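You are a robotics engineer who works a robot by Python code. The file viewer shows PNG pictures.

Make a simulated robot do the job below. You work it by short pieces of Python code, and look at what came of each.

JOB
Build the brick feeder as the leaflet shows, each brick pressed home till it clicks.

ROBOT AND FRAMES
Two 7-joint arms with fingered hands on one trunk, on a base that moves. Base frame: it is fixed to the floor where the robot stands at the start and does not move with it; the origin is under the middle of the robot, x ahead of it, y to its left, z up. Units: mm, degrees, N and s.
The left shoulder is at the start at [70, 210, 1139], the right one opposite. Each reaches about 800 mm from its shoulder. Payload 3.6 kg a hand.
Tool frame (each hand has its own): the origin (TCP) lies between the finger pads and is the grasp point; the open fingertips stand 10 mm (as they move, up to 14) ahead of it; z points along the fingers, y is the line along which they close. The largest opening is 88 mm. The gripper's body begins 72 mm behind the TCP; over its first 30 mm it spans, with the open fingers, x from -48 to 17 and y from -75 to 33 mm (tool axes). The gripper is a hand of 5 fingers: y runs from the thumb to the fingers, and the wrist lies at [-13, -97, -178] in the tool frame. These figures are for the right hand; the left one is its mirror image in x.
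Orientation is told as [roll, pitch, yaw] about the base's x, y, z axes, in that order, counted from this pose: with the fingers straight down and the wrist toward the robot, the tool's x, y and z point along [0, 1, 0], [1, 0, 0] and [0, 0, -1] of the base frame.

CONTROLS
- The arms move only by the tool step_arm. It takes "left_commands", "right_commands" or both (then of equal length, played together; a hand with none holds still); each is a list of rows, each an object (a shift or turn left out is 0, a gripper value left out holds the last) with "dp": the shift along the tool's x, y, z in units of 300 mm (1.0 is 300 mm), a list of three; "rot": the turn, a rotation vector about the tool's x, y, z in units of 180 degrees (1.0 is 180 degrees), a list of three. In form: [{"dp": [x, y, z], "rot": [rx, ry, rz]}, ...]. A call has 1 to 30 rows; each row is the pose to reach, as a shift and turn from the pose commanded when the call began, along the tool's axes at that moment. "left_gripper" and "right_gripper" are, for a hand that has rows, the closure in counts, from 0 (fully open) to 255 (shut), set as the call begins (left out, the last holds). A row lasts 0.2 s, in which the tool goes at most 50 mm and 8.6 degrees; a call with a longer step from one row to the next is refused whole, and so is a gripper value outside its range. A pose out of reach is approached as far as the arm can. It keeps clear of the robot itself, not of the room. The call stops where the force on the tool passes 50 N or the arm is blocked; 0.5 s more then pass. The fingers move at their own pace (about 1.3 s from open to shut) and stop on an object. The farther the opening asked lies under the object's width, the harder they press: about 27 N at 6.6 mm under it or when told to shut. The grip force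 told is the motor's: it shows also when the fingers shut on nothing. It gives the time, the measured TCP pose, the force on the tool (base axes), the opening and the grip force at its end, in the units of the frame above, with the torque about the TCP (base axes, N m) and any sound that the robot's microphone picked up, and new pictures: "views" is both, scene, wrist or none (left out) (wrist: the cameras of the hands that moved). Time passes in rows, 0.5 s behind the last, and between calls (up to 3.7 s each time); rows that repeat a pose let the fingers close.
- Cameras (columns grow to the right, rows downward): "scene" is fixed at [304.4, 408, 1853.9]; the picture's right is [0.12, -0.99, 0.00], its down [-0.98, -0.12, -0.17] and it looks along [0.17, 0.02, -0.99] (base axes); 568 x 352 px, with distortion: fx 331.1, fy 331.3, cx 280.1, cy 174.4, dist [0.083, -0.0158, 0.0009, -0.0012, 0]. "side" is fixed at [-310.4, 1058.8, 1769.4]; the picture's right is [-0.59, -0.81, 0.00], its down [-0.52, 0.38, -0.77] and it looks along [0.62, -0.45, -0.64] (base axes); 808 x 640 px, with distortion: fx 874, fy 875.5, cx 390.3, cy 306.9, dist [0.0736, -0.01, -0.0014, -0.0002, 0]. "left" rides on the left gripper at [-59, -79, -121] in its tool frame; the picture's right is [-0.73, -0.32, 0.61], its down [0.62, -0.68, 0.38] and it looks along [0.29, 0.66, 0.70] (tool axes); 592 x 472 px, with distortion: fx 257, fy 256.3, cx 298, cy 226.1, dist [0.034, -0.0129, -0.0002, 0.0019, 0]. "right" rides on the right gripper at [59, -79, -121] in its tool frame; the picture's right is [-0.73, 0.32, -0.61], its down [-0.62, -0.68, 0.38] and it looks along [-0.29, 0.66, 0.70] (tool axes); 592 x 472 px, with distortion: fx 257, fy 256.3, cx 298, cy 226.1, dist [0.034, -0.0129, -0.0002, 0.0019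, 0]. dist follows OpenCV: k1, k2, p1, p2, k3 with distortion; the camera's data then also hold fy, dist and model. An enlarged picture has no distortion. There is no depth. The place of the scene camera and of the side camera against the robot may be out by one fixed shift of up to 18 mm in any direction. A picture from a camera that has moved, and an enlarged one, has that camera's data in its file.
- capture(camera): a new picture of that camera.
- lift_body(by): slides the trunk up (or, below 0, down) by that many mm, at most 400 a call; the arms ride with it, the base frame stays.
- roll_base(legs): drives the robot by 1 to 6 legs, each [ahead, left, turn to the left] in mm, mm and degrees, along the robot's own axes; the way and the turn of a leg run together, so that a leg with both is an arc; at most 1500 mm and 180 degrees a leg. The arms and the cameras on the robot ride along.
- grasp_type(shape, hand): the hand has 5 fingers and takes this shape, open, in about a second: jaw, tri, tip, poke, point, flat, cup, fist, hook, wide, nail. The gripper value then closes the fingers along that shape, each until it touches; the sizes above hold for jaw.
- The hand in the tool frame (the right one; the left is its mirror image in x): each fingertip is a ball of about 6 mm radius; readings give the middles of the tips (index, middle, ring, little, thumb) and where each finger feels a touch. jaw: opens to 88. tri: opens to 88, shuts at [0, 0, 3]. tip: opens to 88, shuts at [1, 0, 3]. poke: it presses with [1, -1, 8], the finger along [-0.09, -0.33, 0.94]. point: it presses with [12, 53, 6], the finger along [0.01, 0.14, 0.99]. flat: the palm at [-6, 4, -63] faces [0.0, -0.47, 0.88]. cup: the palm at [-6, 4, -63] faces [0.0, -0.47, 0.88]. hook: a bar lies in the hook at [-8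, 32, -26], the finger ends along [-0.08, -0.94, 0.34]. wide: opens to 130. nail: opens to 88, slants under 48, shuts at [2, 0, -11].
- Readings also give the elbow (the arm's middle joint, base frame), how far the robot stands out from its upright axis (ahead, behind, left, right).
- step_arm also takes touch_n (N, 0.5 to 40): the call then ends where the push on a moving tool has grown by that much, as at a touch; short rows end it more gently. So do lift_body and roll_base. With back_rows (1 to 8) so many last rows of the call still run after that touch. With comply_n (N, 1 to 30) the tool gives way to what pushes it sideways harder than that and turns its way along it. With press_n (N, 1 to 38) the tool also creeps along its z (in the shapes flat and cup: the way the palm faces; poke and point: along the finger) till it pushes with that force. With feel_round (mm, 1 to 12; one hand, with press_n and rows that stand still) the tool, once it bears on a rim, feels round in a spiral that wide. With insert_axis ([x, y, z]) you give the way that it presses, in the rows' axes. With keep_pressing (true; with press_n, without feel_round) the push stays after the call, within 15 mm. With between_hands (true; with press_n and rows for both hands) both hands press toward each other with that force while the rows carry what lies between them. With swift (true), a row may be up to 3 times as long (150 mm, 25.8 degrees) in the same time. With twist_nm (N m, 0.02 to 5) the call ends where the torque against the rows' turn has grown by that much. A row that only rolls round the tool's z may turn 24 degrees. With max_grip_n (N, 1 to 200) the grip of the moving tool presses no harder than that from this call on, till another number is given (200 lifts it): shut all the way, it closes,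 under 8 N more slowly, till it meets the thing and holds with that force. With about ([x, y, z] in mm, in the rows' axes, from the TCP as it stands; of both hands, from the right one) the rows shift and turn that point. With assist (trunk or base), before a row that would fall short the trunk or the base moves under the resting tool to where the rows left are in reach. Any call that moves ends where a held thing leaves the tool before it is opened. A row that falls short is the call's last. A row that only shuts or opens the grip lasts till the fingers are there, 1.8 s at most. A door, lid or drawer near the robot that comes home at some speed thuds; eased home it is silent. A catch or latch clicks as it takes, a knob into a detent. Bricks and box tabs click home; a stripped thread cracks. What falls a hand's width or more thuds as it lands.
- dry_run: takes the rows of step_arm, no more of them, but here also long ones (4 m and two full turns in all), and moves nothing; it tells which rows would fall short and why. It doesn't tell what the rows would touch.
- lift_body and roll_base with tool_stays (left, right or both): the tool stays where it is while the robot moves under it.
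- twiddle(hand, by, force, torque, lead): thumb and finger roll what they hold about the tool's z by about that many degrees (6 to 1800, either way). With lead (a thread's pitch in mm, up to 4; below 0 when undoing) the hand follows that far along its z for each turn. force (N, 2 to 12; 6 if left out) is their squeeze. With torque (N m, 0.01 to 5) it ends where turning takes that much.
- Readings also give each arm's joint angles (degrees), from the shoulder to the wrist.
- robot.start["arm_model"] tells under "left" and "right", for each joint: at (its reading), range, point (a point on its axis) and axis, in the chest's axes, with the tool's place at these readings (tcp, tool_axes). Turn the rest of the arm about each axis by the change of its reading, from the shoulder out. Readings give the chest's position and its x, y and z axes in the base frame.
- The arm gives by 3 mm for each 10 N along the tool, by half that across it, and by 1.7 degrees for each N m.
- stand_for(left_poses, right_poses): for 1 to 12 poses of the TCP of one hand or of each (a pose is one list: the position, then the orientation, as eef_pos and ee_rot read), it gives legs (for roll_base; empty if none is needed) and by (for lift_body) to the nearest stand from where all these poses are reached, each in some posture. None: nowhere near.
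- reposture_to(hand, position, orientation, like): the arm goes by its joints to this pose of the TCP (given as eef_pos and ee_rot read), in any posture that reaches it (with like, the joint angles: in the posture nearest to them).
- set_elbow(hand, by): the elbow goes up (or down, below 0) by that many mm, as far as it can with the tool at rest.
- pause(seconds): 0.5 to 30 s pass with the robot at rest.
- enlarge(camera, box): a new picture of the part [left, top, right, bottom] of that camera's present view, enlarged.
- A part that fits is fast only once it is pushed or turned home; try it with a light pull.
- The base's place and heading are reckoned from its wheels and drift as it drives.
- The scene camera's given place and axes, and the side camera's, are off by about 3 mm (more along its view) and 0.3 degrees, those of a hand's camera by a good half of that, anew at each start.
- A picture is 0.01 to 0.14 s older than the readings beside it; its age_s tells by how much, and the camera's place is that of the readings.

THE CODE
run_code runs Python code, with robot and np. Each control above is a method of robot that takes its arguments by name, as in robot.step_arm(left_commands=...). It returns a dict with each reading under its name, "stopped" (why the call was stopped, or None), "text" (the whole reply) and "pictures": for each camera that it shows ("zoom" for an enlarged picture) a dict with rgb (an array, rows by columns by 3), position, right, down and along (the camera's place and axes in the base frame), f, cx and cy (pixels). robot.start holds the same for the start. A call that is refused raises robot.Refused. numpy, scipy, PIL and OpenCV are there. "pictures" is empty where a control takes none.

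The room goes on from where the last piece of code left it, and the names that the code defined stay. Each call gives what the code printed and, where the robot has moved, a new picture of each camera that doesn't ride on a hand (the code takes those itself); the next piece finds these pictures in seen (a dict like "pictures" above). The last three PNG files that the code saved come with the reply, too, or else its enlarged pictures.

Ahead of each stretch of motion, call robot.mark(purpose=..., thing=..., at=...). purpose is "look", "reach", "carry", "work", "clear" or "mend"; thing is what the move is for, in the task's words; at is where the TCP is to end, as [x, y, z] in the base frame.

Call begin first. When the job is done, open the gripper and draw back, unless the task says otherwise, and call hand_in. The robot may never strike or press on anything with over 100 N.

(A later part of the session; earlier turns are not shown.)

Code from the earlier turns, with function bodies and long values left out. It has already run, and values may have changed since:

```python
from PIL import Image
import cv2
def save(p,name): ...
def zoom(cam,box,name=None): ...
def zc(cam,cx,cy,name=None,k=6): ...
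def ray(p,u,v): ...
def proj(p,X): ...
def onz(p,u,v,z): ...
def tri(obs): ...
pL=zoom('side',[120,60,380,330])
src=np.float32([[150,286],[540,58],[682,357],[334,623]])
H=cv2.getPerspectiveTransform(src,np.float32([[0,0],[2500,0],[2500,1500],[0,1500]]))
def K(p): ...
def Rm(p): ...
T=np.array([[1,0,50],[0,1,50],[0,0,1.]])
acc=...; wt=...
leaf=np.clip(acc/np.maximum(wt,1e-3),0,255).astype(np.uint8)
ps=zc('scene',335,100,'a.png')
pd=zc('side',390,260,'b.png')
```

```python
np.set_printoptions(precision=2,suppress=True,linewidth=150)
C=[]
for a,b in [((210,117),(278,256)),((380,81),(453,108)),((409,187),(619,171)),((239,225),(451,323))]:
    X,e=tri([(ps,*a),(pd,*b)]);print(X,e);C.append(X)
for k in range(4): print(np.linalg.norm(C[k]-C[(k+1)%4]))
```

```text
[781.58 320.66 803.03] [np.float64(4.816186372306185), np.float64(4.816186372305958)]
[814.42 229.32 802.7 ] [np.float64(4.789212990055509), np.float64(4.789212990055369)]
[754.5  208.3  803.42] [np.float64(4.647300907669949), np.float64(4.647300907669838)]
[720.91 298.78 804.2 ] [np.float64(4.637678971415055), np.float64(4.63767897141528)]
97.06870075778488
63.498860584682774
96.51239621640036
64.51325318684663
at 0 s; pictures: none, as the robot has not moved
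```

```python
def undist(p):
    return p
S=robot.capture(camera='scene')['pictures']['scene']; print({k:v for k,v in S.items() if k!='rgb'})
def ortho(p,center,size,z,res=0.25,ang=0.0):
    # top view: picture up = direction ang
    w,h=size; a=np.radians(ang); up=np.array([np.cos(a),np.sin(a),0]); rt=np.array([np.sin(a),-np.cos(a),0])
    U,V=np.meshgrid((np.arange(int(w/res))-w/res/2)*res,(np.arange(int(h/res))-h/res/2)*res)
    X=np.array([center[0],center[1],z])+U[...,None]*rt-V[...,None]*up
    uv=proj(p,X.reshape(-1,3)).reshape(U.shape+(2,)).astype(np.float32)
    return cv2.remap(np.asarray(p['rgb']),uv[...,0],uv[...,1],cv2.INTER_CUBIC)
pw=zoom('scene',[60,0,420,260],'a.png')
L=robot.capture(camera='left')['pictures']['left'];save(L,'b.png')
R=robot.capture(camera='right')['pictures']['right'];save(R,'c.png')
print({k:v for k,v in R.items() if k!='rgb'})
def pt(u,v,z=800):
    xy=cv2.undistortPoints(np.float32([[[u,v]]]),np.array([[331.1,0,280.1],[0,331.3,174.4],[0,0,1]]),np.array([0.083,-0.0158,0.0009,-0.0012,0]))[0,0]
    return onz(S,S['cx']+S['f']*xy[0],S['cy']+S['f']*xy[1],z)
for n,uv in dict(edgeL=(0,265),edgeR=(391,175),blk1=(296,100),blk2=(343,155),redpl=(320,157),slope=(321,118),tile=(347,174),y24=(193,208),r8a=(292,169),r8b=(165,203),b6=(276,188),w6=(315,139),bpl=(135,177),y3=(240,196),leafL=(219,92),leafR=(347,67)).items(): print(n,pt(*uv))
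print('base',pt(315,260,300),pt(400,262,300),pt(305,320,300))
```

```text
{'position': array([ 304.4,  408. , 1853.9]), 'right': array([ 0.12, -0.99,  0.  ]), 'down': array([-0.98, -0.12, -0.17]), 'along': array([ 0.17,  0.02, -0.99]), 'f': 331.1, 'cx': 280.1, 'cy': 174.4, 'fy': 331.3, 'dist': array([ 0.08, -0.02,  0.  , -0.  ,  0.  ]), 'model': 'radial', 'age_s': 0.024}
{'position': array([ 391.4,  126.3, 1173.8]), 'right': array([ 0.32, -0.73,  0.61]), 'down': array([-0.68, -0.62, -0.38]), 'along': array([ 0.66, -0.29, -0.7 ]), 'f': 257.0, 'cx': 298.0, 'cy': 226.1, 'fy': 256.3, 'dist': array([ 0.03, -0.01, -0.  ,  0.  ,  0.  ]), 'model': 'radial', 'age_s': 0.02}
edgeL [ 117.6  1212.43  800.  ]
edgeR [527.44  77.54 800.  ]
blk1 [742.95 408.62 800.  ]
blk2 [574.36 235.12 800.  ]
redpl [558.63 308.55 800.  ]
slope [690.73 319.05 800.  ]
tile [513.43 216.66 800.  ]
y24 [345.31 689.66 800.  ]
r8a [507.94 394.38 800.  ]
r8b [350.55 778.73 800.  ]
b6 [440.08 438.07 800.  ]
w6 [616.84 331.11 800.  ]
bpl [420.86 886.51 800.  ]
y3 [400.58 548.73 800.  ]
leafL [738.35 667.83 800.  ]
leafR [879.58 250.86 800.  ]
base [200.69 235.71 300.  ] [ 242.14 -142.41  300.  ] [-54.05 253.88 300.  ]
at 0 s; pictures: a.png, b.png, c.png
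```

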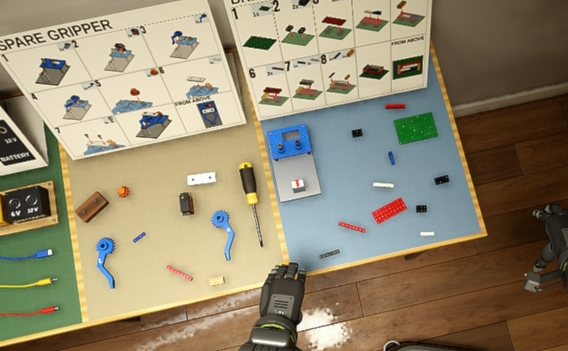

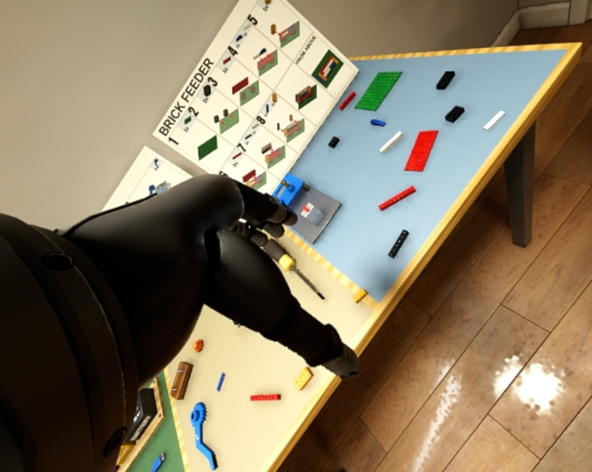

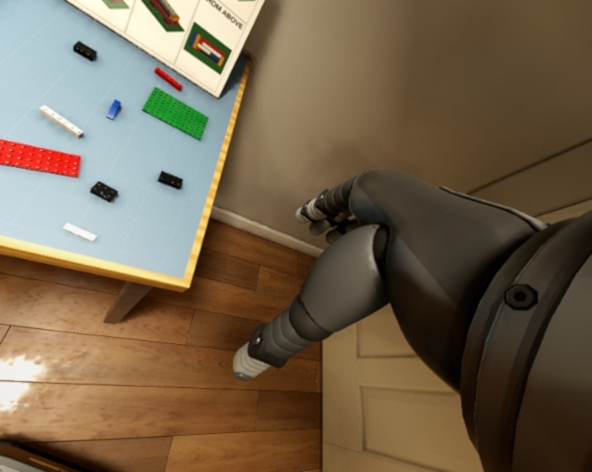

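```python
from scipy.spatial.transform import Rotation as Rot
from scipy.optimize import least_squares
AM=robot.start['arm_model']
R0=np.array([[0,1,0],[1,0,0],[0,0,-1.]]).T
def Rtool(rpy): return Rot.from_euler('xyz',rpy,degrees=True).as_matrix()@R0
def rpy_of(Rm_): return Rot.from_matrix(Rm_@R0.T).as_euler('xyz',degrees=True)
def fk(h,q,full=False):
    m=AM[h];Rr=np.eye(3);t=np.zeros(3);pts=[]
    for k in range(7):
        ax=np.array(m['axis'][k]);ax=ax/np.linalg.norm(ax);pt_=np.array(m['point'][k])
        pts.append(Rr@pt_+t)
        Rk=Rot.from_rotvec(ax*np.radians(q[k]-m['at'][k])).as_matrix()
        t=t+Rr@(pt_-Rk@pt_);Rr=Rr@Rk
    out=(Rr@np.array(m['tcp'])+t, Rr@np.array(m['tool_axes']).T)
    return out+(pts,) if full else out
def ik(h,P,Rw,q0):
    rg=np.array(AM[h]['range']);mid=rg.mean(1);hw=(rg[:,1]-rg[:,0])/2
    def f(q):
        p,Rr=fk(h,q)
        return np.r_[p-P,Rot.from_matrix(Rr@Rw.T).as_rotvec()*300,0.6*((q-mid)/hw)**4]
    s=least_squares(f,np.clip(q0,rg[:,0]+1,rg[:,1]-1),bounds=(rg[:,0],rg[:,1]),max_nfev=60)
    return s.x,np.linalg.norm(s.fun[:6]),np.min(hw-np.abs(s.x-mid))
tasks=dict(site0=(290,93,0),site90=(290,93,90),blk1=(315,238,-3),blk1b=(315,238,87),blk2=(97,132,-12),blk2b=(97,132,78),red=(108,206,14),slope=(236,171,90),tile=(34,135,-12),y24=(37,637,85),r8a=(89,304,-30),r8b=(72,719,-42),r8be=(72,719,48),b6=(40,368,5),w6=(171,207,73),bpl=(175,797,117),bplb=(175,797,27),y3=(40,486,80))
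import time
t0=time.time()
for (ra,rl,zc_) in [(-330,450,1139),(-330,520,1200),(-280,520,1250)]:
    print('stand',ra,rl,zc_)
    for n,(a,l,ps_) in tasks.items():
        q,e,mg=ik('right',np.array([a-ra,l-rl,815-zc_]),Rtool([0,0,ps_]),np.array(AM['right']['at']))
        print('  ',n,np.round(q),round(e,1),round(mg,1),np.round(fk('right',q,True)[2][3]))
print(time.time()-t0)
```

```text
stand -330 450 1139
   site0 [  80.   55. -103.   77. -114.   36. -142.] 0.0 29.8 [ 262. -448.  -40.]
   site90 [  76.   27. -147.   10. -164.  -81. -122.] 63.7 0.0 [ 334. -337.  -92.]
   blk1 [  82.   38. -104.   78. -128.   47. -117.] 0.0 33.7 [ 324. -378.  -45.]
   blk1b [  74.   12. -147.    2. -164.  -81. -109.] 47.8 0.0 [ 354. -262. -105.]
   blk2 [  62.   80.  -91.  128. -152.   60.  -99.] 0.0 12.4 [ 142. -509.  -41.]
   blk2b [ 104.   65. -147.  118. -133.   12. -172.] 124.6 0.0 [ 212. -484.   10.]
   red [  55.   73.  -81.  126. -145.   51. -124.] 0.0 17.6 [ 168. -496.  -66.]
   slope [  77.   24. -147.   16. -164.  -81. -119.] 69.1 0.0 [ 343. -321.  -88.]
   tile [  14.   87.  -50.  139. -160.   61.  -95.] 0.0 4.2 [  96. -517.  -34.]
   y24 [  90.   -3. -117.   94. -107.   27. -156.] 0.0 15.6 [ 373. -171.  -12.]
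   r8a [ 110.   19. -144.  128. -131.   72.  -29.] 0.0 2.7 [ 354. -297.   77.]
   r8b [  88.  -23. -114.   73. -110.   81.  -38.] 105.8 0.0 [339. -68. -23.]
   r8be [  75.  -17. -104.   75. -134.   55. -120.] 0.0 6.2 [343. -96. -79.]
   b6 [ 100.   25. -136.  137. -152.   74.  -53.] 0.0 7.0 [ 355. -322.   31.]
   w6 [ 107.   50. -147.  110. -116.    8. -172.] 86.8 0.0 [ 275. -437.   39.]
   bpl [  94.  -23. -140.   50. -164.  -36. -104.] 131.9 0.0 [344. -75.  -4.]
   bplb [  66.  -23.  -90.   54. -146.   57. -118.] 71.4 0.0 [ 316.  -65. -109.]
   y3 [  95.   23. -124.  117. -124.   25. -147.] 0.0 22.8 [ 360. -311.    7.]
stand -330 520 1200
   site0 [  71.   53. -100.   59.  -96.   26. -167.] 0.0 5.1 [ 263. -440.  -74.]
   site90 [  69.   30. -147.    4. -164.  -81. -128.] 75.5 0.0 [ 315. -351. -122.]
   blk1 [  74.   41. -103.   68. -127.   36. -125.] 0.0 37.4 [ 307. -392.  -77.]
   blk1b [  69.   17. -147.    2. -164.  -77. -116.] 50.1 0.0 [ 338. -288. -128.]
   blk2 [  32.   81.  -69.  114. -156.   43. -104.] 0.0 8.0 [ 116. -511.  -56.]
   blk2b [  80.   54. -147.   57. -164.  -58. -138.] 85.4 0.0 [ 254. -451.  -56.]
   red [  39.   76.  -74.  114. -145.   35. -132.] 0.0 18.7 [ 138. -504.  -73.]
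   slope [  69.   27. -147.    8. -164.  -81. -126.] 40.9 0.0 [ 321. -335. -126.]
   tile [ 103.   91. -147.  124. -164.   42.  -94.] 8.8 0.0 [  85. -519.  -22.]
   y24 [  87.    5. -127.   99. -124.   20. -147.] 0.0 20.4 [ 375. -216.  -33.]
   r8a [  91.   41. -137.  124. -151.   76.  -44.] 0.0 4.7 [ 312. -400.  -17.]
   r8b [  81.  -23. -122.   71. -113.   81.  -35.] 61.3 0.0 [335. -69. -56.]
   r8be [  71.   -5. -109.   85. -144.   51. -114.] 0.0 17.8 [ 351. -157. -108.]
   b6 [  90.   40. -139.  132. -164.   68.  -63.] 15.3 0.0 [ 315. -395.  -21.]
   w6 [  89.   47. -147.   69. -164.  -39. -128.] 58.6 0.0 [ 289. -425.  -30.]
   bpl [  86.  -23. -147.   43. -164.  -40. -108.] 93.2 0.0 [342. -78. -42.]
   bplb [  59.  -23.  -90.   46. -150.   53. -122.] 24.0 0.0 [ 301.  -65. -138.]
   y3 [  89.   32. -132.  115. -132.   17. -152.] 0.0 15.4 [ 339. -358.  -23.]
stand -280 520 1250
   site0 [  60.   58.  -94.   67. -112.   21. -154.] 0.0 17.6 [ 229. -457.  -96.]
   site90 [  63.   30. -147.    3. -164.  -81. -131.] 51.3 0.0 [ 301. -352. -146.]
   blk1 [  61.   46.  -94.   76. -142.   38. -117.] 0.0 21.5 [ 273. -412. -115.]
   blk1b [  64.   18. -147.    2. -164.  -76. -120.] 27.5 0.0 [ 324. -289. -154.]
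   blk2 [ -28.   56.   -3.  114. -160.   47. -132.] 0.0 4.0 [  14. -465. -168.]
   blk2b [  79.   61. -147.   73. -164.  -42. -148.] 65.6 0.0 [ 222. -473.  -57.]
   red [   2.   73.  -44.  115. -158.   33. -131.] 0.0 6.3 [  93. -499. -110.]
   slope [  62.   26. -147.    6. -164.  -81. -129.] 30.2 0.0 [ 305. -333. -155.]
   tile [  97.   96. -147.  123. -164.   36.  -99.] 43.3 0.0 [  56. -519.  -27.]
   y24 [  71.    9. -120.  100. -139.   30. -146.] 0.0 24.6 [ 353. -234. -115.]
   r8a [  82.   39. -141.  124. -161.   80.  -34.] 0.0 0.9 [ 313. -390.  -58.]
   r8b [  72.  -23. -124.   72. -120.   81.  -30.] 69.8 0.0 [ 322.  -70. -101.]
   r8be [  63.   -7. -114.   86. -155.   54. -106.] 0.0 9.3 [ 332. -150. -146.]
   b6 [  87.   25. -147.  130. -164.   75.  -48.] 42.0 0.0 [ 352. -326.  -41.]
   w6 [  85.   52. -147.   79. -164.  -29. -135.] 39.7 0.0 [ 269. -442.  -41.]
   bpl [  81.  -23. -147.   47. -164.  -33. -112.] 86.9 0.0 [337. -78. -68.]
   bplb [  50.  -23.  -90.   48. -162.   54. -118.] 19.4 0.0 [ 275.  -65. -175.]
   y3 [  70.   38. -121.  116. -145.   27. -154.] 0.0 17.8 [ 305. -381. -104.]
9.12576699256897
at 0 s; pictures: none, as the robot has not moved
```

```python
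def rotm(ax,th):
    x,y,z=ax;c=np.cos(th);s=np.sin(th);C=1-c
    return np.array([[c+x*x*C,x*y*C-z*s,x*z*C+y*s],[y*x*C+z*s,c+y*y*C,y*z*C-x*s],[z*x*C-y*s,z*y*C+x*s,c+z*z*C]])
AMn={h:dict(ax=np.array(AM[h]['axis'])/np.linalg.norm(AM[h]['axis'],axis=1)[:,None],pt=np.array(AM[h]['point']),at=np.array(AM[h]['at']),tcp=np.array(AM[h]['tcp']),R=np.array(AM[h]['tool_axes']).T,rg=np.array(AM[h]['range'])) for h in AM}
def fkj(h,q):
    m=AMn[h];Rr=np.eye(3);t=np.zeros(3);P=[];A=[]
    for k in range(7):
        P.append(Rr@m['pt'][k]+t);A.append(Rr@m['ax'][k])
        Rk=rotm(m['ax'][k],np.radians(q[k]-m['at'][k]))
        t=t+Rr@(m['pt'][k]-Rk@m['pt'][k]);Rr=Rr@Rk
    p=Rr@m['tcp']+t;P=np.array(P);A=np.array(A)
    J=np.r_[np.cross(A,p-P).T,A.T*300]*np.pi/180
    return p,Rr@m['R'],J,P
def ik(h,P,Rw,q0):
    rg=AMn[h]['rg'];mid=rg.mean(1);hw=(rg[:,1]-rg[:,0])/2
    def f(q):
        p,Rr,J,_=fkj(h,q)
        return np.r_[p-P,Rot.from_matrix(Rr@Rw.T).as_rotvec()*300,3*((q-mid)/hw)**4]
    def jac(q):
        return np.r_[fkj(h,q)[2],np.diag(12*((q-mid)/hw)**3/hw)]
    s=least_squares(f,np.clip(q0,rg[:,0]+1,rg[:,1]-1),jac,bounds=(rg[:,0],rg[:,1]),max_nfev=40)
    return s.x,np.linalg.norm(s.fun[:6]),np.min(hw-np.abs(s.x-mid))
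qL=np.array(AM['left']['at'])
for (ra,rl,zc_) in [(-330,200,1139),(-300,300,1200)]:
    print('stand',ra,rl,zc_)
    for n,(a,l) in dict(site=(290,93),blk2=(97,132),r8a=(89,304),y3=(40,486),y24=(37,637),bpl=(175,797)).items():
        out=[]
        for sg in (1,-1):
            q=qL
            for ps_ in range(0,136,15):
                q,e,mg=ik('left',np.array([a-ra,l-rl,815-zc_]),Rtool([0,0,sg*ps_]),q)
                if not(sg==-1 and ps_==0): out.append((sg*ps_,round(mg) if e<2 else 'x'))
        print(n,sorted(out))
```

```text
stand -330 200 1139
site [(-135, 'x'), (-120, 'x'), (-105, 'x'), (-90, 'x'), (-75, 11), (-60, 20), (-45, 22), (-30, 22), (-15, 20), (0, 15), (15, 8), (30, 'x'), (45, 'x'), (60, 'x'), (75, 'x'), (90, 'x'), (105, 'x'), (120, 'x'), (135, 'x')]
blk2 [(-135, 17), (-120, 24), (-105, 29), (-90, 33), (-75, 33), (-60, 30), (-45, 25), (-30, 19), (-15, 15), (0, 12), (15, 9), (30, 7), (45, 4), (60, 0), (75, 'x'), (90, 'x'), (105, 'x'), (120, 'x'), (135, 'x')]
r8a [(-135, 15), (-120, 21), (-105, 26), (-90, 31), (-75, 28), (-60, 23), (-45, 19), (-30, 16), (-15, 14), (0, 8), (15, 7), (30, 7), (45, 6), (60, 4), (75, 0), (90, 'x'), (105, 'x'), (120, 'x'), (135, 'x')]
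y3 [(-135, 8), (-120, 12), (-105, 18), (-90, 25), (-75, 28), (-60, 23), (-45, 18), (-30, 13), (-15, 9), (0, 6), (15, 4), (30, 0), (45, 'x'), (60, 'x'), (75, 'x'), (90, 'x'), (105, 'x'), (120, 'x'), (135, 'x')]
y24 [(-135, 5), (-120, 7), (-105, 11), (-90, 18), (-75, 29), (-60, 39), (-45, 40), (-30, 34), (-15, 28), (0, 23), (15, 19), (30, 17), (45, 16), (60, 17), (75, 15), (90, 14), (105, 8), (120, 4), (135, 1)]
bpl [(-135, 'x'), (-120, 'x'), (-105, 'x'), (-90, 'x'), (-75, 'x'), (-60, 'x'), (-45, 'x'), (-30, 16), (-15, 27), (0, 39), (15, 43), (30, 41), (45, 33), (60, 25), (75, 17), (90, 11), (105, 7), (120, 3), (135, 'x')]
stand -300 300 1200
site [(-135, 'x'), (-120, 'x'), (-105, 'x'), (-90, 'x'), (-75, 'x'), (-60, 'x'), (-45, 'x'), (-30, 'x'), (-15, 'x'), (0, 'x'), (15, 'x'), (30, 'x'), (45, 'x'), (60, 'x'), (75, 'x'), (90, 'x'), (105, 'x'), (120, 'x'), (135, 'x')]
blk2 [(-135, 15), (-120, 21), (-105, 25), (-90, 28), (-75, 29), (-60, 28), (-45, 22), (-30, 15), (-15, 10), (0, 5), (15, 0), (30, 'x'), (45, 'x'), (60, 'x'), (75, 'x'), (90, 'x'), (105, 'x'), (120, 'x'), (135, 'x')]
r8a [(-135, 21), (-120, 27), (-105, 31), (-90, 34), (-75, 33), (-60, 29), (-45, 20), (-30, 4), (-15, 3), (0, 4), (15, 2), (30, 'x'), (45, 'x'), (60, 'x'), (75, 'x'), (90, 'x'), (105, 'x'), (120, 'x'), (135, 'x')]
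y3 [(-135, 19), (-120, 23), (-105, 29), (-90, 26), (-75, 22), (-60, 17), (-45, 13), (-30, 10), (-15, 8), (0, 7), (15, 0), (30, 'x'), (45, 'x'), (60, 'x'), (75, 'x'), (90, 'x'), (105, 'x'), (120, 'x'), (135, 'x')]
y24 [(-135, 9), (-120, 14), (-105, 20), (-90, 27), (-75, 36), (-60, 31), (-45, 26), (-30, 22), (-15, 17), (0, 14), (15, 11), (30, 10), (45, 0), (60, 'x'), (75, 'x'), (90, 'x'), (105, 'x'), (120, 'x'), (135, 'x')]
bpl [(-135, 'x'), (-120, 'x'), (-105, 'x'), (-90, 'x'), (-75, 4), (-60, 15), (-45, 24), (-30, 33), (-15, 47), (0, 55), (15, 48), (30, 38), (45, 28), (60, 18), (75, 12), (90, 8), (105, 6), (120, 4), (135, 2)]
at 0 s; pictures: none, as the robot has not moved
```

```python
qR=np.array(AM['right']['at'])
print(fkj('right',qL)[0], rpy_of(fkj('right',qL)[1]))
def ev(h,q0,st,T):
    ra,rl,hd,zc_=st;Rz=rotm([0,0,1],-np.radians(hd));o={}
    for n,(a,l,ps_) in T.items():
        q,e,mg=ik(h,Rz@np.array([a-ra,l-rl,820-zc_]),Rtool([0,0,ps_-hd]),q0)
        P=fkj(h,q)[3]
        o[n]=(round(mg) if e<2 else -round(e))
    return o
TL=dict(s0=(290,93,0),s90=(290,93,-90),y24=(37,637,-95),r8a=(89,304,-30),r8b=(72,719,-42),b6=(40,368,5),w6=(171,207,-107),bplb=(175,797,27),bpl=(175,797,-63),y3=(40,486,-100))
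TR=dict(s0=(290,93,0),s90=(290,93,90),blk1=(315,238,-3),blk1b=(315,238,87),blk2=(97,132,-12),blk2b=(97,132,78),red=(108,206,14),slope=(236,171,90),tile=(34,135,-12))
TL1=dict(s0=(290,93,0),s90=(290,93,-90),blk1=(315,238,-3),blk1b=(315,238,-93),blk2=(97,132,-12),blk2b=(97,132,-102),red=(108,206,14),slope=(236,171,90),tile=(34,135,-12))
for st in [(-300,150,0,1139),(-260,150,0,1139),(-260,220,0,1139),(-260,180,0,1080),(-280,220,-15,1139),(-280,120,10,1139)]:
    print(st);print(' L',ev('left',qL,st,TL));print(' R',ev('right',qR,st,TR));print(' Rm',ev('right',qL,st,TR))
for st in [(-300,-100,0,1139),(-300,-200,0,1139),(-280,-150,15,1139),(-250,-200,25,1139)]:
    print(st,ev('left',qL,st,TL1))
```

```text
[ 309.11 -475.46  -66.39] [ 0.02 -0.13 -0.01]
(-300, 150, 0, 1139)
 L {'s0': 19, 's90': 22, 'y24': 4, 'r8a': 9, 'r8b': 19, 'b6': -15, 'w6': 24, 'bplb': 44, 'bpl': -54, 'y3': 17}
 R {'s0': 24, 's90': -45, 'blk1': 17, 'blk1b': -43, 'blk2': 10, 'blk2b': 11, 'red': 16, 'slope': -22, 'tile': 9}
 Rm {'s0': 21, 's90': 21, 'blk1': 18, 'blk1b': -5, 'blk2': 9, 'blk2b': 27, 'red': 14, 'slope': 28, 'tile': -8}
(-260, 150, 0, 1139)
 L {'s0': 17, 's90': 27, 'y24': 11, 'r8a': 2, 'r8b': 22, 'b6': -44, 'w6': 26, 'bplb': 52, 'bpl': -38, 'y3': 24}
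 R {'s0': 21, 's90': -42, 'blk1': 19, 'blk1b': -28, 'blk2': 9, 'blk2b': 19, 'red': 14, 'slope': -13, 'tile': 6}
 Rm {'s0': 18, 's90': 25, 'blk1': 16, 'blk1b': 25, 'blk2': 7, 'blk2b': 19, 'red': 11, 'slope': 30, 'tile': 0}
(-260, 220, 0, 1139)
 L {'s0': -3, 's90': 22, 'y24': 18, 'r8a': 3, 'r8b': 32, 'b6': -36, 'w6': 28, 'bplb': 50, 'bpl': 1, 'y3': 20}
 R {'s0': 22, 's90': -61, 'blk1': 21, 'blk1b': -29, 'blk2': 2, 'blk2b': 7, 'red': 12, 'slope': -34, 'tile': -6}
 Rm {'s0': 20, 's90': 23, 'blk1': 18, 'blk1b': 26, 'blk2': -8, 'blk2b': 16, 'red': 10, 'slope': 29, 'tile': -6}
(-260, 180, 0, 1080)
 L {'s0': -169, 's90': 25, 'y24': 11, 'r8a': -18, 'r8b': 25, 'b6': -76, 'w6': 25, 'bplb': 47, 'bpl': -17, 'y3': 20}
 R {'s0': 20, 's90': -61, 'blk1': 19, 'blk1b': -26, 'blk2': 6, 'blk2b': 8, 'red': 13, 'slope': -26, 'tile': -7}
 Rm {'s0': 18, 's90': 22, 'blk1': -160, 'blk1b': 24, 'blk2': 6, 'blk2b': 13, 'red': 13, 'slope': 28, 'tile': -8}
(-280, 220, -15, 1139)
 L {'s0': 16, 's90': 30, 'y24': 19, 'r8a': -14, 'r8b': 22, 'b6': -63, 'w6': 30, 'bplb': 38, 'bpl': 0, 'y3': 18}
 R {'s0': 29, 's90': -52, 'blk1': 9, 'blk1b': -51, 'blk2': 13, 'blk2b': 0, 'red': 18, 'slope': -23, 'tile': 9}
 Rm {'s0': 24, 's90': 12, 'blk1': 10, 'blk1b': -20, 'blk2': 10, 'blk2b': 32, 'red': 14, 'slope': 23, 'tile': 0}
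(-280, 120, 10, 1139)
 L {'s0': 19, 's90': 16, 'y24': 1, 'r8a': 12, 'r8b': 17, 'b6': 0, 'w6': 21, 'bplb': 40, 'bpl': -75, 'y3': 14}
 R {'s0': 19, 's90': -48, 'blk1': 19, 'blk1b': -30, 'blk2': 6, 'blk2b': 17, 'red': 14, 'slope': -23, 'tile': 8}
 Rm {'s0': 16, 's90': 27, 'blk1': 12, 'blk1b': 27, 'blk2': 7, 'blk2b': 17, 'red': 11, 'slope': 32, 'tile': -6}
(-300, -100, 0, 1139) {'s0': 24, 's90': 15, 'blk1': 32, 'blk1b': -21, 'blk2': 9, 'blk2b': 22, 'red': 11, 'slope': -56, 'tile': -8}
(-300, -200, 0, 1139) {'s0': 29, 's90': 6, 'blk1': 36, 'blk1b': -57, 'blk2': 16, 'blk2b': 14, 'red': 21, 'slope': -21, 'tile': 7}
(-280, -150, 15, 1139) {'s0': 27, 's90': 1, 'blk1': 33, 'blk1b': -59, 'blk2': 18, 'blk2b': 17, 'red': 21, 'slope': -110, 'tile': 7}
(-250, -200, 25, 1139) {'s0': 30, 's90': -16, 'blk1': 35, 'blk1b': -83, 'blk2': 23, 'blk2b': 13, 'red': 26, 'slope': -132, 'tile': 13}
at 0 s; pictures: none, as the robot has not moved
```

```python
def ev2(h,st,T,seeds):
    ra,rl,hd,zc_=st;Rz=rotm([0,0,1],-np.radians(hd));o={}
    for n,(a,l,ps_) in T.items():
        best=-999
        for q0 in seeds:
            q,e,mg=ik(h,Rz@np.array([a-ra,l-rl,820-zc_]),Rtool([0,0,ps_-hd]),q0)
            best=max(best,round(mg) if e<2 else -round(e))
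            if best>0:break
        o[n]=best
    return o
seeds=[qL,np.array([60,90,-70,90,90,-30,20.]),np.array([60,50,-70,80,60,-30,40.])]
TL=dict(s0=(290,93,0),s90=(290,93,-90),y24=(37,637,-95),r8a=(89,304,-30),r8b=(72,719,-42),b6=(40,368,-85),w6=(171,207,-17),bplb=(175,797,27),bpl=(175,797,-63),y3=(40,486,-100))
TR2=dict(TR);TR2.update(r8a=(89,304,-30),w6=(171,207,73),w6n=(171,207,-17),b6=(40,368,95),b6n=(40,368,5),y3=(40,486,80),y24=(37,637,85),r8b=(72,719,-42),r8be=(72,719,48),bplb=(175,797,27),bpl=(175,797,117))
for st in [(-300,200,0,1200),(-320,200,0,1170),(-290,230,0,1200),(-280,230,0,1240),(-300,230,-10,1200)]:
    print(st);print(' L',ev2('left',st,TL,seeds));print(' Rm',ev2('right',st,TR2,seeds))
for st in [(-300,450,0,1200),(-300,500,10,1170),(-300,550,0,1170)]:
    print(st);print(' Rm',ev2('right',st,TR2,seeds))
```

```text
(-300, 200, 0, 1200)
 L {'s0': 16, 's90': -10, 'y24': 15, 'r8a': 17, 'r8b': 24, 'b6': 23, 'w6': 18, 'bplb': 50, 'bpl': -34, 'y3': 26}
 Rm {'s0': 24, 's90': 20, 'blk1': 21, 'blk1b': -7, 'blk2': 5, 'blk2b': 32, 'red': 8, 'slope': 28, 'tile': 6, 'r8a': 1, 'w6': 35, 'w6n': 10, 'b6': 29, 'b6n': 2, 'y3': 7, 'y24': -104, 'r8b': -290, 'r8be': -188, 'bplb': -287, 'bpl': -295}
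(-320, 200, 0, 1170)
 L {'s0': 15, 's90': -17, 'y24': 12, 'r8a': 17, 'r8b': 29, 'b6': 23, 'w6': 19, 'bplb': 45, 'bpl': -37, 'y3': 23}
 Rm {'s0': 23, 's90': 16, 'blk1': 22, 'blk1b': -15, 'blk2': 7, 'blk2b': 32, 'red': 11, 'slope': 26, 'tile': 1, 'r8a': 2, 'w6': 35, 'w6n': 11, 'b6': 29, 'b6n': 3, 'y3': 7, 'y24': -104, 'r8b': -290, 'r8be': -188, 'bplb': -287, 'bpl': -296}
(-290, 230, 0, 1200)
 L {'s0': 11, 's90': -12, 'y24': 19, 'r8a': 17, 'r8b': 18, 'b6': 21, 'w6': 17, 'bplb': 49, 'bpl': -11, 'y3': 29}
 Rm {'s0': 24, 's90': 20, 'blk1': 21, 'blk1b': 21, 'blk2': 3, 'blk2b': 29, 'red': 9, 'slope': 28, 'tile': 6, 'r8a': 3, 'w6': 36, 'w6n': 9, 'b6': 32, 'b6n': 1, 'y3': 14, 'y24': -77, 'r8b': -266, 'r8be': -161, 'bplb': -259, 'bpl': -266}
(-280, 230, 0, 1240)
 L {'s0': 9, 's90': -17, 'y24': 21, 'r8a': 21, 'r8b': 25, 'b6': 25, 'w6': 16, 'bplb': 54, 'bpl': -18, 'y3': 31}
 Rm {'s0': 26, 's90': 21, 'blk1': 18, 'blk1b': 18, 'blk2': 9, 'blk2b': 33, 'red': 5, 'slope': 30, 'tile': 12, 'r8a': 1, 'w6': 37, 'w6n': 5, 'b6': 32, 'b6n': 5, 'y3': 13, 'y24': -80, 'r8b': -266, 'r8be': -164, 'bplb': -263, 'bpl': -271}
(-300, 230, -10, 1200)
 L {'s0': 18, 's90': 26, 'y24': 25, 'r8a': 12, 'r8b': 16, 'b6': 17, 'w6': 15, 'bplb': 54, 'bpl': -9, 'y3': 29}
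 Rm {'s0': 25, 's90': -5, 'blk1': 14, 'blk1b': -33, 'blk2': 3, 'blk2b': 34, 'red': 9, 'slope': 24, 'tile': 5, 'r8a': -5, 'w6': 34, 'w6n': 11, 'b6': 23, 'b6n': 1, 'y3': 2, 'y24': -120, 'r8b': -300, 'r8be': -202, 'bplb': -305, 'bpl': -317}
(-300, 450, 0, 1200)
 Rm {'s0': 39, 's90': -16, 'blk1': 29, 'blk1b': 9, 'blk2': 18, 'blk2b': 30, 'red': 19, 'slope': 16, 'tile': 8, 'r8a': 2, 'w6': 33, 'w6n': 12, 'b6': 26, 'b6n': 5, 'y3': 28, 'y24': 26, 'r8b': -110, 'r8be': 7, 'bplb': -71, 'bpl': -97}
(-300, 500, 10, 1170)
 Rm {'s0': 45, 's90': -11, 'blk1': 29, 'blk1b': 12, 'blk2': 14, 'blk2b': 30, 'red': 14, 'slope': 14, 'tile': 6, 'r8a': -13, 'w6': 33, 'w6n': 19, 'b6': 15, 'b6n': -14, 'y3': 13, 'y24': 30, 'r8b': -43, 'r8be': 14, 'bplb': 7, 'bpl': -16}
(-300, 550, 0, 1170)
 Rm {'s0': 41, 's90': -48, 'blk1': 31, 'blk1b': -10, 'blk2': 24, 'blk2b': 20, 'red': 23, 'slope': 6, 'tile': 15, 'r8a': 0, 'w6': 25, 'w6n': 24, 'b6': 23, 'b6n': 1, 'y3': 18, 'y24': 31, 'r8b': -48, 'r8be': 21, 'bplb': 5, 'bpl': -24}
at 0 s; pictures: none, as the robot has not moved
```

```python
lib=r'''
import numpy as np, cv2
from scipy.spatial.transform import Rotation as Rot
from scipy.optimize import least_squares
from scipy.ndimage import map_coordinates, gaussian_filter
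GAP=0.1; SR=2.4; SH=1.7
def Rz(d):
    a=np.radians(d);return np.array([[np.cos(a),-np.sin(a),0],[np.sin(a),np.cos(a),0],[0,0,1.]])
class Model:
    # long axis x, origin at the middle of the underside
    def __init__(s,nx,ny,h,kind='brick'):
        s.nx,s.ny,s.h,s.kind=nx,ny,h,kind; s.build()
    def build(s):
        nx,ny,h,kind=s.nx,s.ny,s.h,s.kind
        a=nx*4-GAP;b=ny*4-GAP
        prof=[(-a,0),(a,0),(a,h),(-a,h)] if kind!='slope' else [(-a,0),(a,0),(a,h),(0,h),(-a,3.2)]
        s.prof=prof
        s.studs=[(8*i-4*nx+4,8*j-4*ny+4) for i in range(nx) for j in range(ny)]
        if kind=='tile': s.studs=[]
        if kind=='slope': s.studs=[(4,0),(12,0)]
        s.planes=[(np.array([0,1.,0]),b),(np.array([0,-1.,0]),b)]
        E=[]
        for k in range(len(prof)):
            p=np.array(prof[k]);q=np.array(prof[(k+1)%len(prof)]);d=(q-p)/np.linalg.norm(q-p)
            n=np.array([d[1],0,-d[0]]);s.planes.append((n,n[0]*p[0]+n[2]*p[1]))
            for y in(-b,b):E.append((np.array([p[0],y,p[1]]),np.array([q[0],y,q[1]])))
            E.append((np.array([p[0],-b,p[1]]),np.array([p[0],b,p[1]])))
        s.E=E;P=[];T=[];Kd=[]
        for p,q in E:
            L=np.linalg.norm(q-p);n=max(2,int(L/(1.0 if nx*ny<20 else 1.5)))
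            for t in (np.arange(n)+.5)/n:
                P.append(p+t*(q-p));T.append((q-p)/L);Kd.append(0 if max(p[2],q[2])<.1 else 1)
        for x,y in s.studs:
            m=12 if len(s.studs)<20 else 8
            for t in (np.arange(m)+.37)/m*2*np.pi:
                P.append([x+SR*np.cos(t),y+SR*np.sin(t),h+SH]);T.append([-np.sin(t),np.cos(t),0]);Kd.append(2)
        s.P=np.array(P);s.T=np.array(T);s.K=np.array(Kd)
    def hides(s,P,c,eps=0.08):
        # P points and camera c, in the model's frame
        D=c-P;t0=np.zeros(len(P));t1=np.ones(len(P))
        for n,d in s.planes:
            den=D@n;num=(d-eps)-P@n;den=np.where(np.abs(den)<1e-9,1e-9,den);t=num/den
            t1=np.where(den>0,np.minimum(t1,t),t1);t0=np.where(den<0,np.maximum(t0,t),t0)
        hid=t0<t1
        if s.studs:
            S=np.array(s.studs,float)
            for zz in (s.h+SH-0.05,s.h+SH/2,s.h+0.1):
                t=(zz-P[:,2])/D[:,2];Q=P[:,:2]+t[:,None]*D[:,:2]
                dd=np.linalg.norm(Q[:,None]-S[None],axis=2).min(1)
                hid|=(t>0)&(dd<SR+0.1)
        return hid
def prj(p,X):
    X=np.atleast_2d(X)-p['position'];z=X@p['along']
    return np.stack([p['cx']+p['f']*(X@p['right'])/z,p['cy']+p['f']*(X@p['down'])/z],-1)
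def smooth(p):
    if '_s' not in p: p['_s']=gaussian_filter(np.sqrt(np.asarray(p['rgb']).astype(np.float32)+4)*16,(0.9,0.9,0))
    return p['_s']
def visible(m,R,t,p,occ=(),kinds=(0,1,2)):
    X=m.P@R.T+t;v=~m.hides(m.P,R.T@(p['position']-t))&np.isin(m.K,kinds)
    for o in occ:
        if o[0]=='ball':
            c,r=o[1],o[2];D=p['position']-X;D/=np.linalg.norm(D,axis=1)[:,None];w=c-X;s_=(w*D).sum(1)
            v&=~((np.linalg.norm(w-s_[:,None]*D,axis=1)<r)&(s_>-r*.5))
        else:
            m2,R2,t2=o;v&=~m2.hides((X-t2)@R2,R2.T@(p['position']-t2),-0.15)
    uv=prj(p,X);H,W=p['rgb'].shape[:2]
    v&=(uv[:,0]>4)&(uv[:,0]<W-5)&(uv[:,1]>4)&(uv[:,1]<H-5)
    if 'mask' in p:
        ii=np.clip(uv.round().astype(int),0,[W-1,H-1]);v&=~p['mask'][ii[:,1],ii[:,0]]
    return v
def edges(m,R,t,p,rad,occ=(),kinds=(0,1,2),thr=2.0):
    v=visible(m,R,t,p,occ,kinds)
    P=m.P[v];X=P@R.T+t;uv=prj(p,X);d=prj(p,X+0.05*m.T[v]@R.T)-uv
    if len(P)==0: return P,uv,uv,np.zeros(0)
    d/=np.linalg.norm(d,axis=1)[:,None]+1e-12;n=np.c_[-d[:,1],d[:,0]]
    s=np.arange(-rad-1,rad+1.01,0.25);im=smooth(p);prof=0
    for k in(-1,0,1):
        Q=uv[:,None]+s[None,:,None]*n[:,None]+k*d[:,None]
        prof=prof+np.stack([map_coordinates(im[...,c],[Q[...,1],Q[...,0]],order=1,mode='nearest') for c in range(3)],-1)/3
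    g=np.linalg.norm(prof[:,4:]-prof[:,:-4],axis=2);ss=s[2:-2]
    pk=np.zeros_like(g);pk[:,1:-1]=g[:,1:-1]*((g[:,1:-1]>=g[:,2:])&(g[:,1:-1]>=g[:,:-2]))
    k=(pk*np.exp(-0.5*(ss/rad)**2*1.5)).argmax(1);ar=np.arange(len(k));gg=pk[ar,k]
    ok=gg>thr
    w=np.sqrt(np.clip(gg/15,0,1))*np.array([0.6,1,0.7])[m.K[v]]
    return P[ok],(uv+ss[k][:,None]*n)[ok],n[ok],w[ok]
def draw(p,items,up=1,occ=()):
    im=cv2.resize(np.ascontiguousarray(p['rgb']).astype(np.uint8),None,fx=up,fy=up,interpolation=cv2.INTER_CUBIC)
    for it in items:
        m,R,t=it[:3];col=it[3] if len(it)>3 else (255,0,255)
        v=visible(m,R,t,p,[o for o in list(occ) if o[0] is not m])
        for q in prj(p,m.P[v]@R.T+t):
            cv2.circle(im,(int(((q[0]+.5)*up-.5)*16),int(((q[1]+.5)*up-.5)*16)),14,col,-1,cv2.LINE_AA,4)
    return im
def fit(m,R,t,pics,sig=(50,50,1e-3,1e-3,1e-3,50),rads=(12,8,5,3,2,2),occ=(),kinds=(0,1,2),axes=np.eye(3),piv=np.zeros(3)):
    # sig: priors on shift (mm) and turn (deg) along axes
    sig=np.array(sig,float);x=np.zeros(6)
    def pose(x):
        R2=Rot.from_rotvec(axes@np.radians(x[3:])).as_matrix()@R
        return R2,t+R@piv-R2@piv+axes@x[:3]
    for rad in rads:
        R1,t1=pose(x);O=[(p,)+edges(m,R1,t1,p,rad,occ,kinds) for p in pics]
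        def f(x):
            R2,t2=pose(x);r=np.concatenate([((prj(p,P@R2.T+t2)-uv)*n).sum(1)*w for p,P,uv,n,w in O if len(P)])
            c=max(rad/4,.6);return np.r_[np.sign(r)*c*np.sqrt(np.log1p((r/c)**2))/2.0,x/sig]
        s=least_squares(f,x,x_scale=np.minimum(sig,1));x=s.x
    R1,t1=pose(x)
    r=np.concatenate([((prj(p,P@R1.T+t1)-uv)*n).sum(1) for p,P,uv,n,w in O if len(P)])
    return R1,t1,dict(x=x.round(2),n=len(r),inl=round(float((np.abs(r)<1).mean()),2),sd=np.sqrt(np.diag(np.linalg.inv(s.jac.T@s.jac))).round(2))
def yaw(R): return float(np.degrees(np.arctan2(R[1,0],R[0,0])))
'''
open('bl.py','w').write(lib);exec(lib)
M=dict(base=Model(12,8,3.2),blk1=Model(3,2,9.6),blk2=Model(3,2,9.6),red=Model(10,4,3.2),slope=Model(4,1,9.6,'slope'),tile=Model(4,1,3.2,'tile'),y24=Model(4,2,9.6),r8a=Model(8,1,9.6),r8b=Model(8,1,9.6),b6=Model(6,1,9.6),w6=Model(6,1,9.6),bpl=Model(4,1,3.2),y3=Model(3,1,9.6),r6=Model(6,1,9.6),b24=Model(4,2,9.6))
HD=19.85
init=dict(base=(768,264,0),blk1=(742,408,-3),blk2=(573,235,-12),red=(558,308,14),slope=(690,319,90),tile=(513,217,-12),y24=(345,690,-5),r8a=(508,394,-30),r8b=(350,779,-42),b6=(440,438,5),w6=(616,331,-17),bpl=(421,886,27),y3=(400,549,-10),r6=(*pt(324,81,805)[:2],-12),b24=(*pt(358,134,805)[:2],3))
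B={n:(Rz(HD-90+a),np.array([x,y,800.])) for n,(x,y,a) in init.items()}
def px(cam,X):
    # raw pixel of a base-frame point
    p=robot.capture(camera=cam)['pictures'][cam]
    Xc=Rm(p)@(np.array(X,float)-p['position'])
    return cv2.projectPoints(Xc[None],np.zeros(3),np.zeros(3),np.array([[p['f'],0,p['cx']],[0,p['fy'],p['cy']],[0,0,1]]),np.array(p['dist'],float))[0].ravel()
def zat(cam,X,k=6):
    u,v=px(cam,X);return zc(cam,u,v,None,k)
def crop(im,p,X,w,h=None,up=1):
    h=h or w;u,v=prj(p,X)[0]*up
    return cv2.getRectSubPix(im,(w,h),(float(u),float(v)))
def sheet(tiles,cols):
    while len(tiles)%cols: tiles.append(np.zeros_like(tiles[0]))
    return np.vstack([np.hstack(tiles[i:i+cols]) for i in range(0,len(tiles),cols)])
Z={}
for cam in ['scene','side','left','right']:
    W,H_={'scene':(568,352),'side':(808,640)}.get(cam,(592,472))
    for n in B:
        u,v=px(cam,B[n][1])
        if 10<u<W-10 and 10<v<H_-10: Z[cam,n]=zc(cam,u,v)
tiles=[]
for n in B:
    if n=='y3': continue
    R_,t_,inf=fit(M[n],*B[n],[Z['scene',n]],rads=(12,10,8,5,3,2,2),kinds=(0,1));B[n]=(R_,t_);print(n,t_,round(yaw(R_)+90-HD,1),inf)
    tiles.append(crop(draw(Z['scene',n],[(M[n],R_,t_)],2),Z['scene',n],t_,300,260,2))
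Image.fromarray(sheet(tiles,5)).save('a.png')
print(Z.keys())
```

```text
base [771.33 267.74 800.  ] 0.1 {'x': array([ 3.33,  3.74,  0.  , -0.  , -0.  ,  0.13]), 'n': 315, 'inl': 0.58, 'sd': array([0.16, 0.22, 0.  , 0.  , 0.  , 0.26])}
blk1 [739.84 408.43 800.  ] -2.1 {'x': array([-2.16,  0.43, -0.  , -0.  ,  0.  ,  0.87]), 'n': 141, 'inl': 0.86, 'sd': array([0.23, 0.18, 0.  , 0.  , 0.  , 1.31])}
blk2 [570.85 235.78 800.  ] -11.2 {'x': array([-2.15,  0.78, -0.  ,  0.  , -0.  ,  0.78]), 'n': 135, 'inl': 0.96, 'sd': array([0.18, 0.19, 0.  , 0.  , 0.  , 1.34])}
red [557.62 310.31 800.  ] 15.7 {'x': array([-0.38,  2.31,  0.  , -0.  , -0.  ,  1.66]), 'n': 228, 'inl': 0.92, 'sd': array([0.16, 0.19, 0.  , 0.  , 0.  , 0.26])}
slope [686.54 318.29 800.  ] 92.8 {'x': array([-3.46, -0.71,  0.  , -0.  , -0.  ,  2.85]), 'n': 134, 'inl': 0.88, 'sd': array([0.32, 0.16, 0.  , 0.  , 0.  , 0.85])}
tile [513.37 216.55 800.  ] -10.9 {'x': array([ 0.37, -0.45, -0.  ,  0.  , -0.  ,  1.07]), 'n': 124, 'inl': 0.91, 'sd': array([0.15, 0.3 , 0.  , 0.  , 0.  , 0.89])}
y24 [343.62 687.2  800.  ] -2.9 {'x': array([-1.38, -2.8 ,  0.  ,  0.  , -0.  ,  2.06]), 'n': 166, 'inl': 0.84, 'sd': array([0.13, 0.2 , 0.  , 0.  , 0.  , 0.7 ])}
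r8a [507.09 393.6  800.  ] -29.5 {'x': array([-0.91, -0.4 ,  0.  , -0.  , -0.  ,  0.46]), 'n': 231, 'inl': 1.0, 'sd': array([0.1 , 0.2 , 0.  , 0.  , 0.  , 0.31])}
r8b [350.63 775.73 800.  ] -39.5 {'x': array([ 0.63, -3.27, -0.  ,  0.  ,  0.  ,  2.48]), 'n': 238, 'inl': 0.68, 'sd': array([0.16, 0.39, 0.  , 0.  , 0.  , 0.28])}
b6 [437.3  438.39 800.  ] 5.0 {'x': array([-2.7 ,  0.39,  0.  , -0.  ,  0.  ,  0.  ]), 'n': 191, 'inl': 0.88, 'sd': array([0.13, 0.18, 0.  , 0.  , 0.  , 0.48])}
w6 [616.64 331.61 800.  ] -17.0 {'x': array([ 0.64,  0.61,  0.  , -0.  , -0.  ,  0.03]), 'n': 190, 'inl': 0.97, 'sd': array([0.13, 0.23, 0.  , 0.  , 0.  , 0.51])}
bpl [422.26 885.94 800.  ] 25.6 {'x': array([ 1.26, -0.06,  0.  ,  0.  ,  0.  , -1.38]), 'n': 123, 'inl': 0.78, 'sd': array([0.23, 0.25, 0.  , 0.  , 0.  , 1.03])}
r6 [820.18 322.56 800.  ] -11.5 {'x': array([ 1.73, -0.56, -0.  , -0.  , -0.  ,  0.47]), 'n': 190, 'inl': 0.77, 'sd': array([0.14, 0.23, 0.  , 0.  , 0.  , 0.55])}
b24 [647.49 193.79 800.  ] 2.2 {'x': array([-1.53, -0.29, -0.  ,  0.  ,  0.  , -0.77]), 'n': 162, 'inl': 0.96, 'sd': array([0.16, 0.18, 0.  , 0.  , 0.  , 0.84])}
dict_keys([('scene', 'base'), ('scene', 'blk1'), ('scene', 'blk2'), ('scene', 'red'), ('scene', 'slope'), ('scene', 'tile'), ('scene', 'y24'), ('scene', 'r8a'), ('scene', 'r8b'), ('scene', 'b6'), ('scene', 'w6'), ('scene', 'bpl'), ('scene', 'y3'), ('scene', 'r6'), ('scene', 'b24'), ('side', 'base'), ('side', 'blk1'), ('side', 'blk2'), ('side', 'red'), ('side', 'slope'), ('side', 'tile'), ('side', 'y24'), ('side', 'r8a'), ('side', 'r8b'), ('side', 'b6'), ('side', 'w6'), ('side', 'bpl'), ('side', 'y3'), ('side', 'r6'), ('side', 'b24'), ('left', 'base'), ('left', 'blk1'), ('left', 'blk2'), ('left', 'red'), ('left', 'slope'), ('left', 'tile'), ('left', 'y24'),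 ('left', 'r8a'), ('left', 'r8b'), ('left', 'b6'), ('left', 'w6'), ('left', 'bpl'), ('left', 'y3'), ('left', 'r6'), ('left', 'b24'), ('right', 'base'), ('right', 'blk1'), ('right', 'blk2'), ('right', 'red'), ('right', 'slope'), ('right', 'tile'), ('right', 'w6'), ('right', 'r6'), ('right', 'b24')])
at 0 s; pictures: a.png
```

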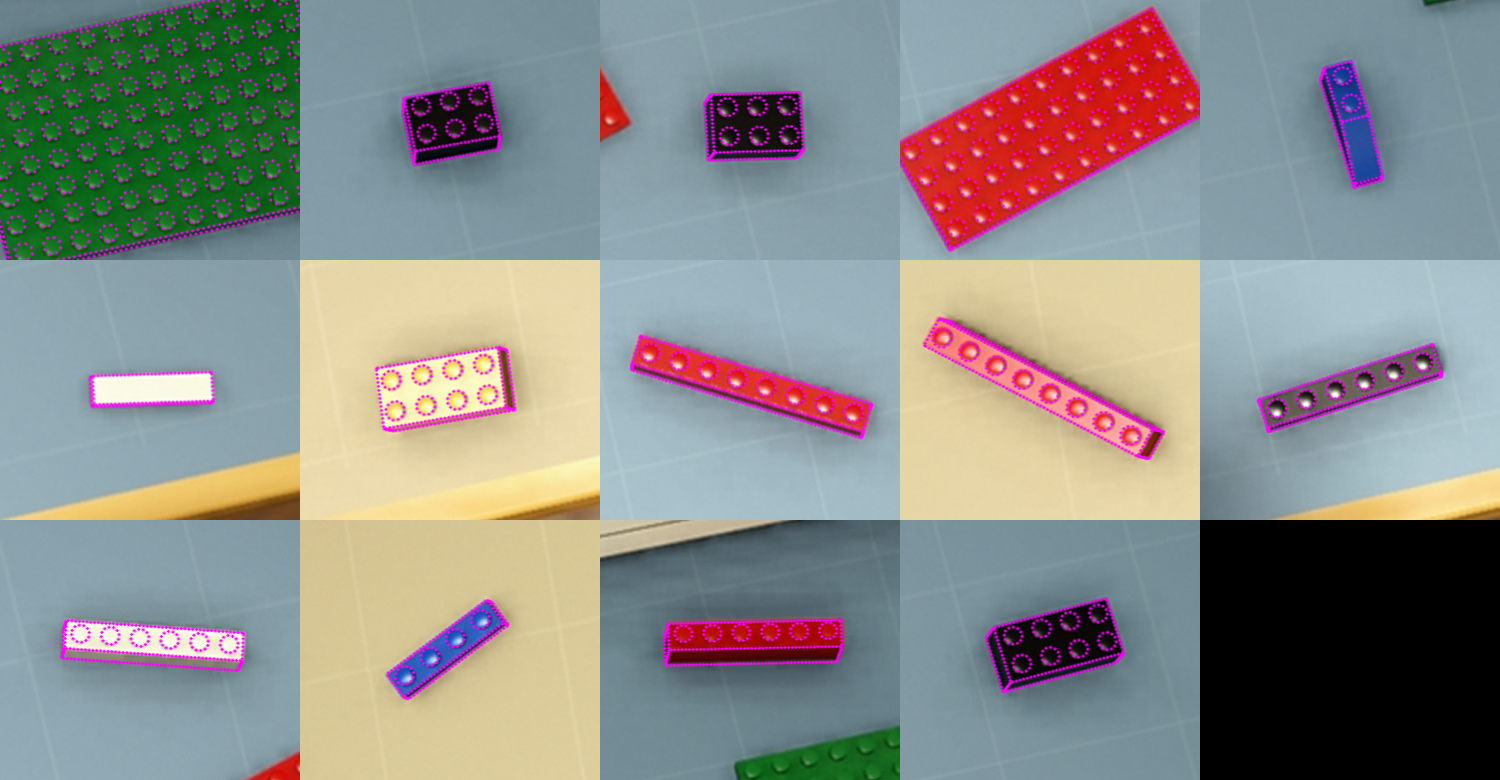

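```python
def coarse(m,R,t,p,rad=60,occ=(),kinds=(0,1),step=1):
    v=visible(m,R,t,p,occ,kinds);X=m.P[v]@R.T+t;uv=prj(p,X);d=prj(p,X+0.05*m.T[v]@R.T)-uv
    d/=np.linalg.norm(d,axis=1)[:,None]+1e-9;n=np.c_[-d[:,1],d[:,0]]
    im=gaussian_filter(smooth(p),(1.2,1.2,0));gy,gx=np.gradient(im,axis=(0,1))
    Hh,W=im.shape[:2];pad=rad+2
    gx=np.pad(gx,((pad,pad),(pad,pad),(0,0)));gy=np.pad(gy,((pad,pad),(pad,pad),(0,0)))
    sc=0
    for (u,v_),nn in zip(uv.round().astype(int),n):
        sl=(slice(v_+pad-rad,v_+pad+rad+1),slice(u+pad-rad,u+pad+rad+1))
        sc=sc+np.minimum(np.linalg.norm(gx[sl]*nn[0]+gy[sl]*nn[1],axis=2),8)
    j,i=np.unravel_index(np.argmax(sc),sc.shape)
    c=prj(p,t)[0]+[i-rad,j-rad]
    return onz(p,c[0],c[1],t[2]),sc.max()/len(uv)
F={}
for cam in ['side','left','right']:
    tiles=[]
    for n in B:
        if (cam,n) not in Z: continue
        p=Z[cam,n];t_,s_=coarse(M[n],*B[n],p,rad=70)
        R_,t_,inf=fit(M[n],B[n][0],t_,[p],rads=(6,4,3,2,2));F[cam,n]=(R_,t_)
        print(cam,n,t_-B[n][1],round(yaw(R_)-yaw(B[n][0]),1),round(s_,1),inf['inl'])
        tiles.append(crop(draw(p,[(M[n],R_,t_)]),p,t_,300,230))
    Image.fromarray(sheet(tiles,5)).save({'side':'a','left':'b','right':'c'}[cam]+'.png')
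```

```text
side base [-7.34 -5.77  0.  ] 0.2 8.0 0.79
side blk1 [-7.64 -5.94 -0.  ] 1.3 6.7 0.97
side blk2 [-5.34 -6.27 -0.  ] 0.3 7.3 0.92
side red [-5.49 -6.48  0.  ] 0.0 8.0 0.81
side slope [-6.7  -5.77 -0.  ] 0.3 7.7 0.95
side tile [-5.15 -6.54  0.  ] 0.1 5.9 0.9
side y24 [-5.71 -7.49  0.  ] 0.6 8.0 0.89
side r8a [-5.61 -6.31  0.  ] 0.2 8.0 0.89
side r8b [-5.71 -7.72  0.  ] -0.2 8.0 0.83
side b6 [-5.45 -7.1  -0.  ] 0.2 7.9 0.93
side w6 [-6.17 -5.98  0.  ] 0.1 7.6 0.9
side bpl [-6.93 -8.32 -0.  ] 0.2 8.0 0.92
side y3 [ -3.35 -20.45  -0.  ] -1.2 6.0 0.91
side r6 [-8.09 -5.39 -0.  ] 0.3 7.9 0.96
side b24 [-17.59  35.47   0.  ] 4.3 4.5 0.46
left base [-13.37   2.3   -0.  ] 0.2 8.0 0.61
left blk1 [-13.25   0.39  -0.  ] 1.0 7.6 0.73
left blk2 [-9.62  2.45 -0.  ] -0.0 7.5 0.59
left red [-9.27  1.22 -0.  ] 0.1 8.0 0.58
left slope [-11.84   1.73  -0.  ] -0.2 7.8 0.83
left tile [-8.72  2.51 -0.  ] 0.1 7.9 0.97
left y24 [-7.37 -3.52 -0.  ] 0.4 8.0 0.81
left r8a [-8.96  0.5  -0.  ] 0.1 8.0 0.64
left r8b [-7.48 -4.6  -0.  ] -0.2 8.0 0.71
left b6 [-7.92 -0.68 -0.  ] 0.9 7.8 0.68
left w6 [-10.72   1.48  -0.  ] 0.2 7.3 0.88
left bpl [-9.08 -6.29 -0.  ] 0.2 8.0 0.69
left y3 [ -5.55 -15.18  -0.  ] -1.4 8.0 0.82
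left r6 [-14.77   2.01  -0.  ] 0.5 8.0 0.65
left b24 [-11.06   3.44  -0.  ] 0.6 7.2 0.67
right base [-12.2    2.87  -0.  ] 0.5 6.8 0.78
right blk1 [-13.18   1.3   -0.  ] 1.5 7.2 0.75
right blk2 [-9.09  2.48 -0.  ] 0.3 7.6 0.56
right red [-9.33  0.88  0.  ] 0.4 7.6 0.52
right slope [-11.51   2.33  -0.  ] 0.5 7.6 0.88
right tile [-8.66  2.21 -0.  ] 0.2 7.8 0.96
right w6 [-10.68   1.8   -0.  ] 0.5 6.8 0.83
right r6 [-13.64   3.02  -0.  ] 0.6 7.9 0.66
right b24 [-10.24   3.3   -0.  ] -0.1 7.2 0.72
at 0 s; pictures: a.png, b.png, c.png
```

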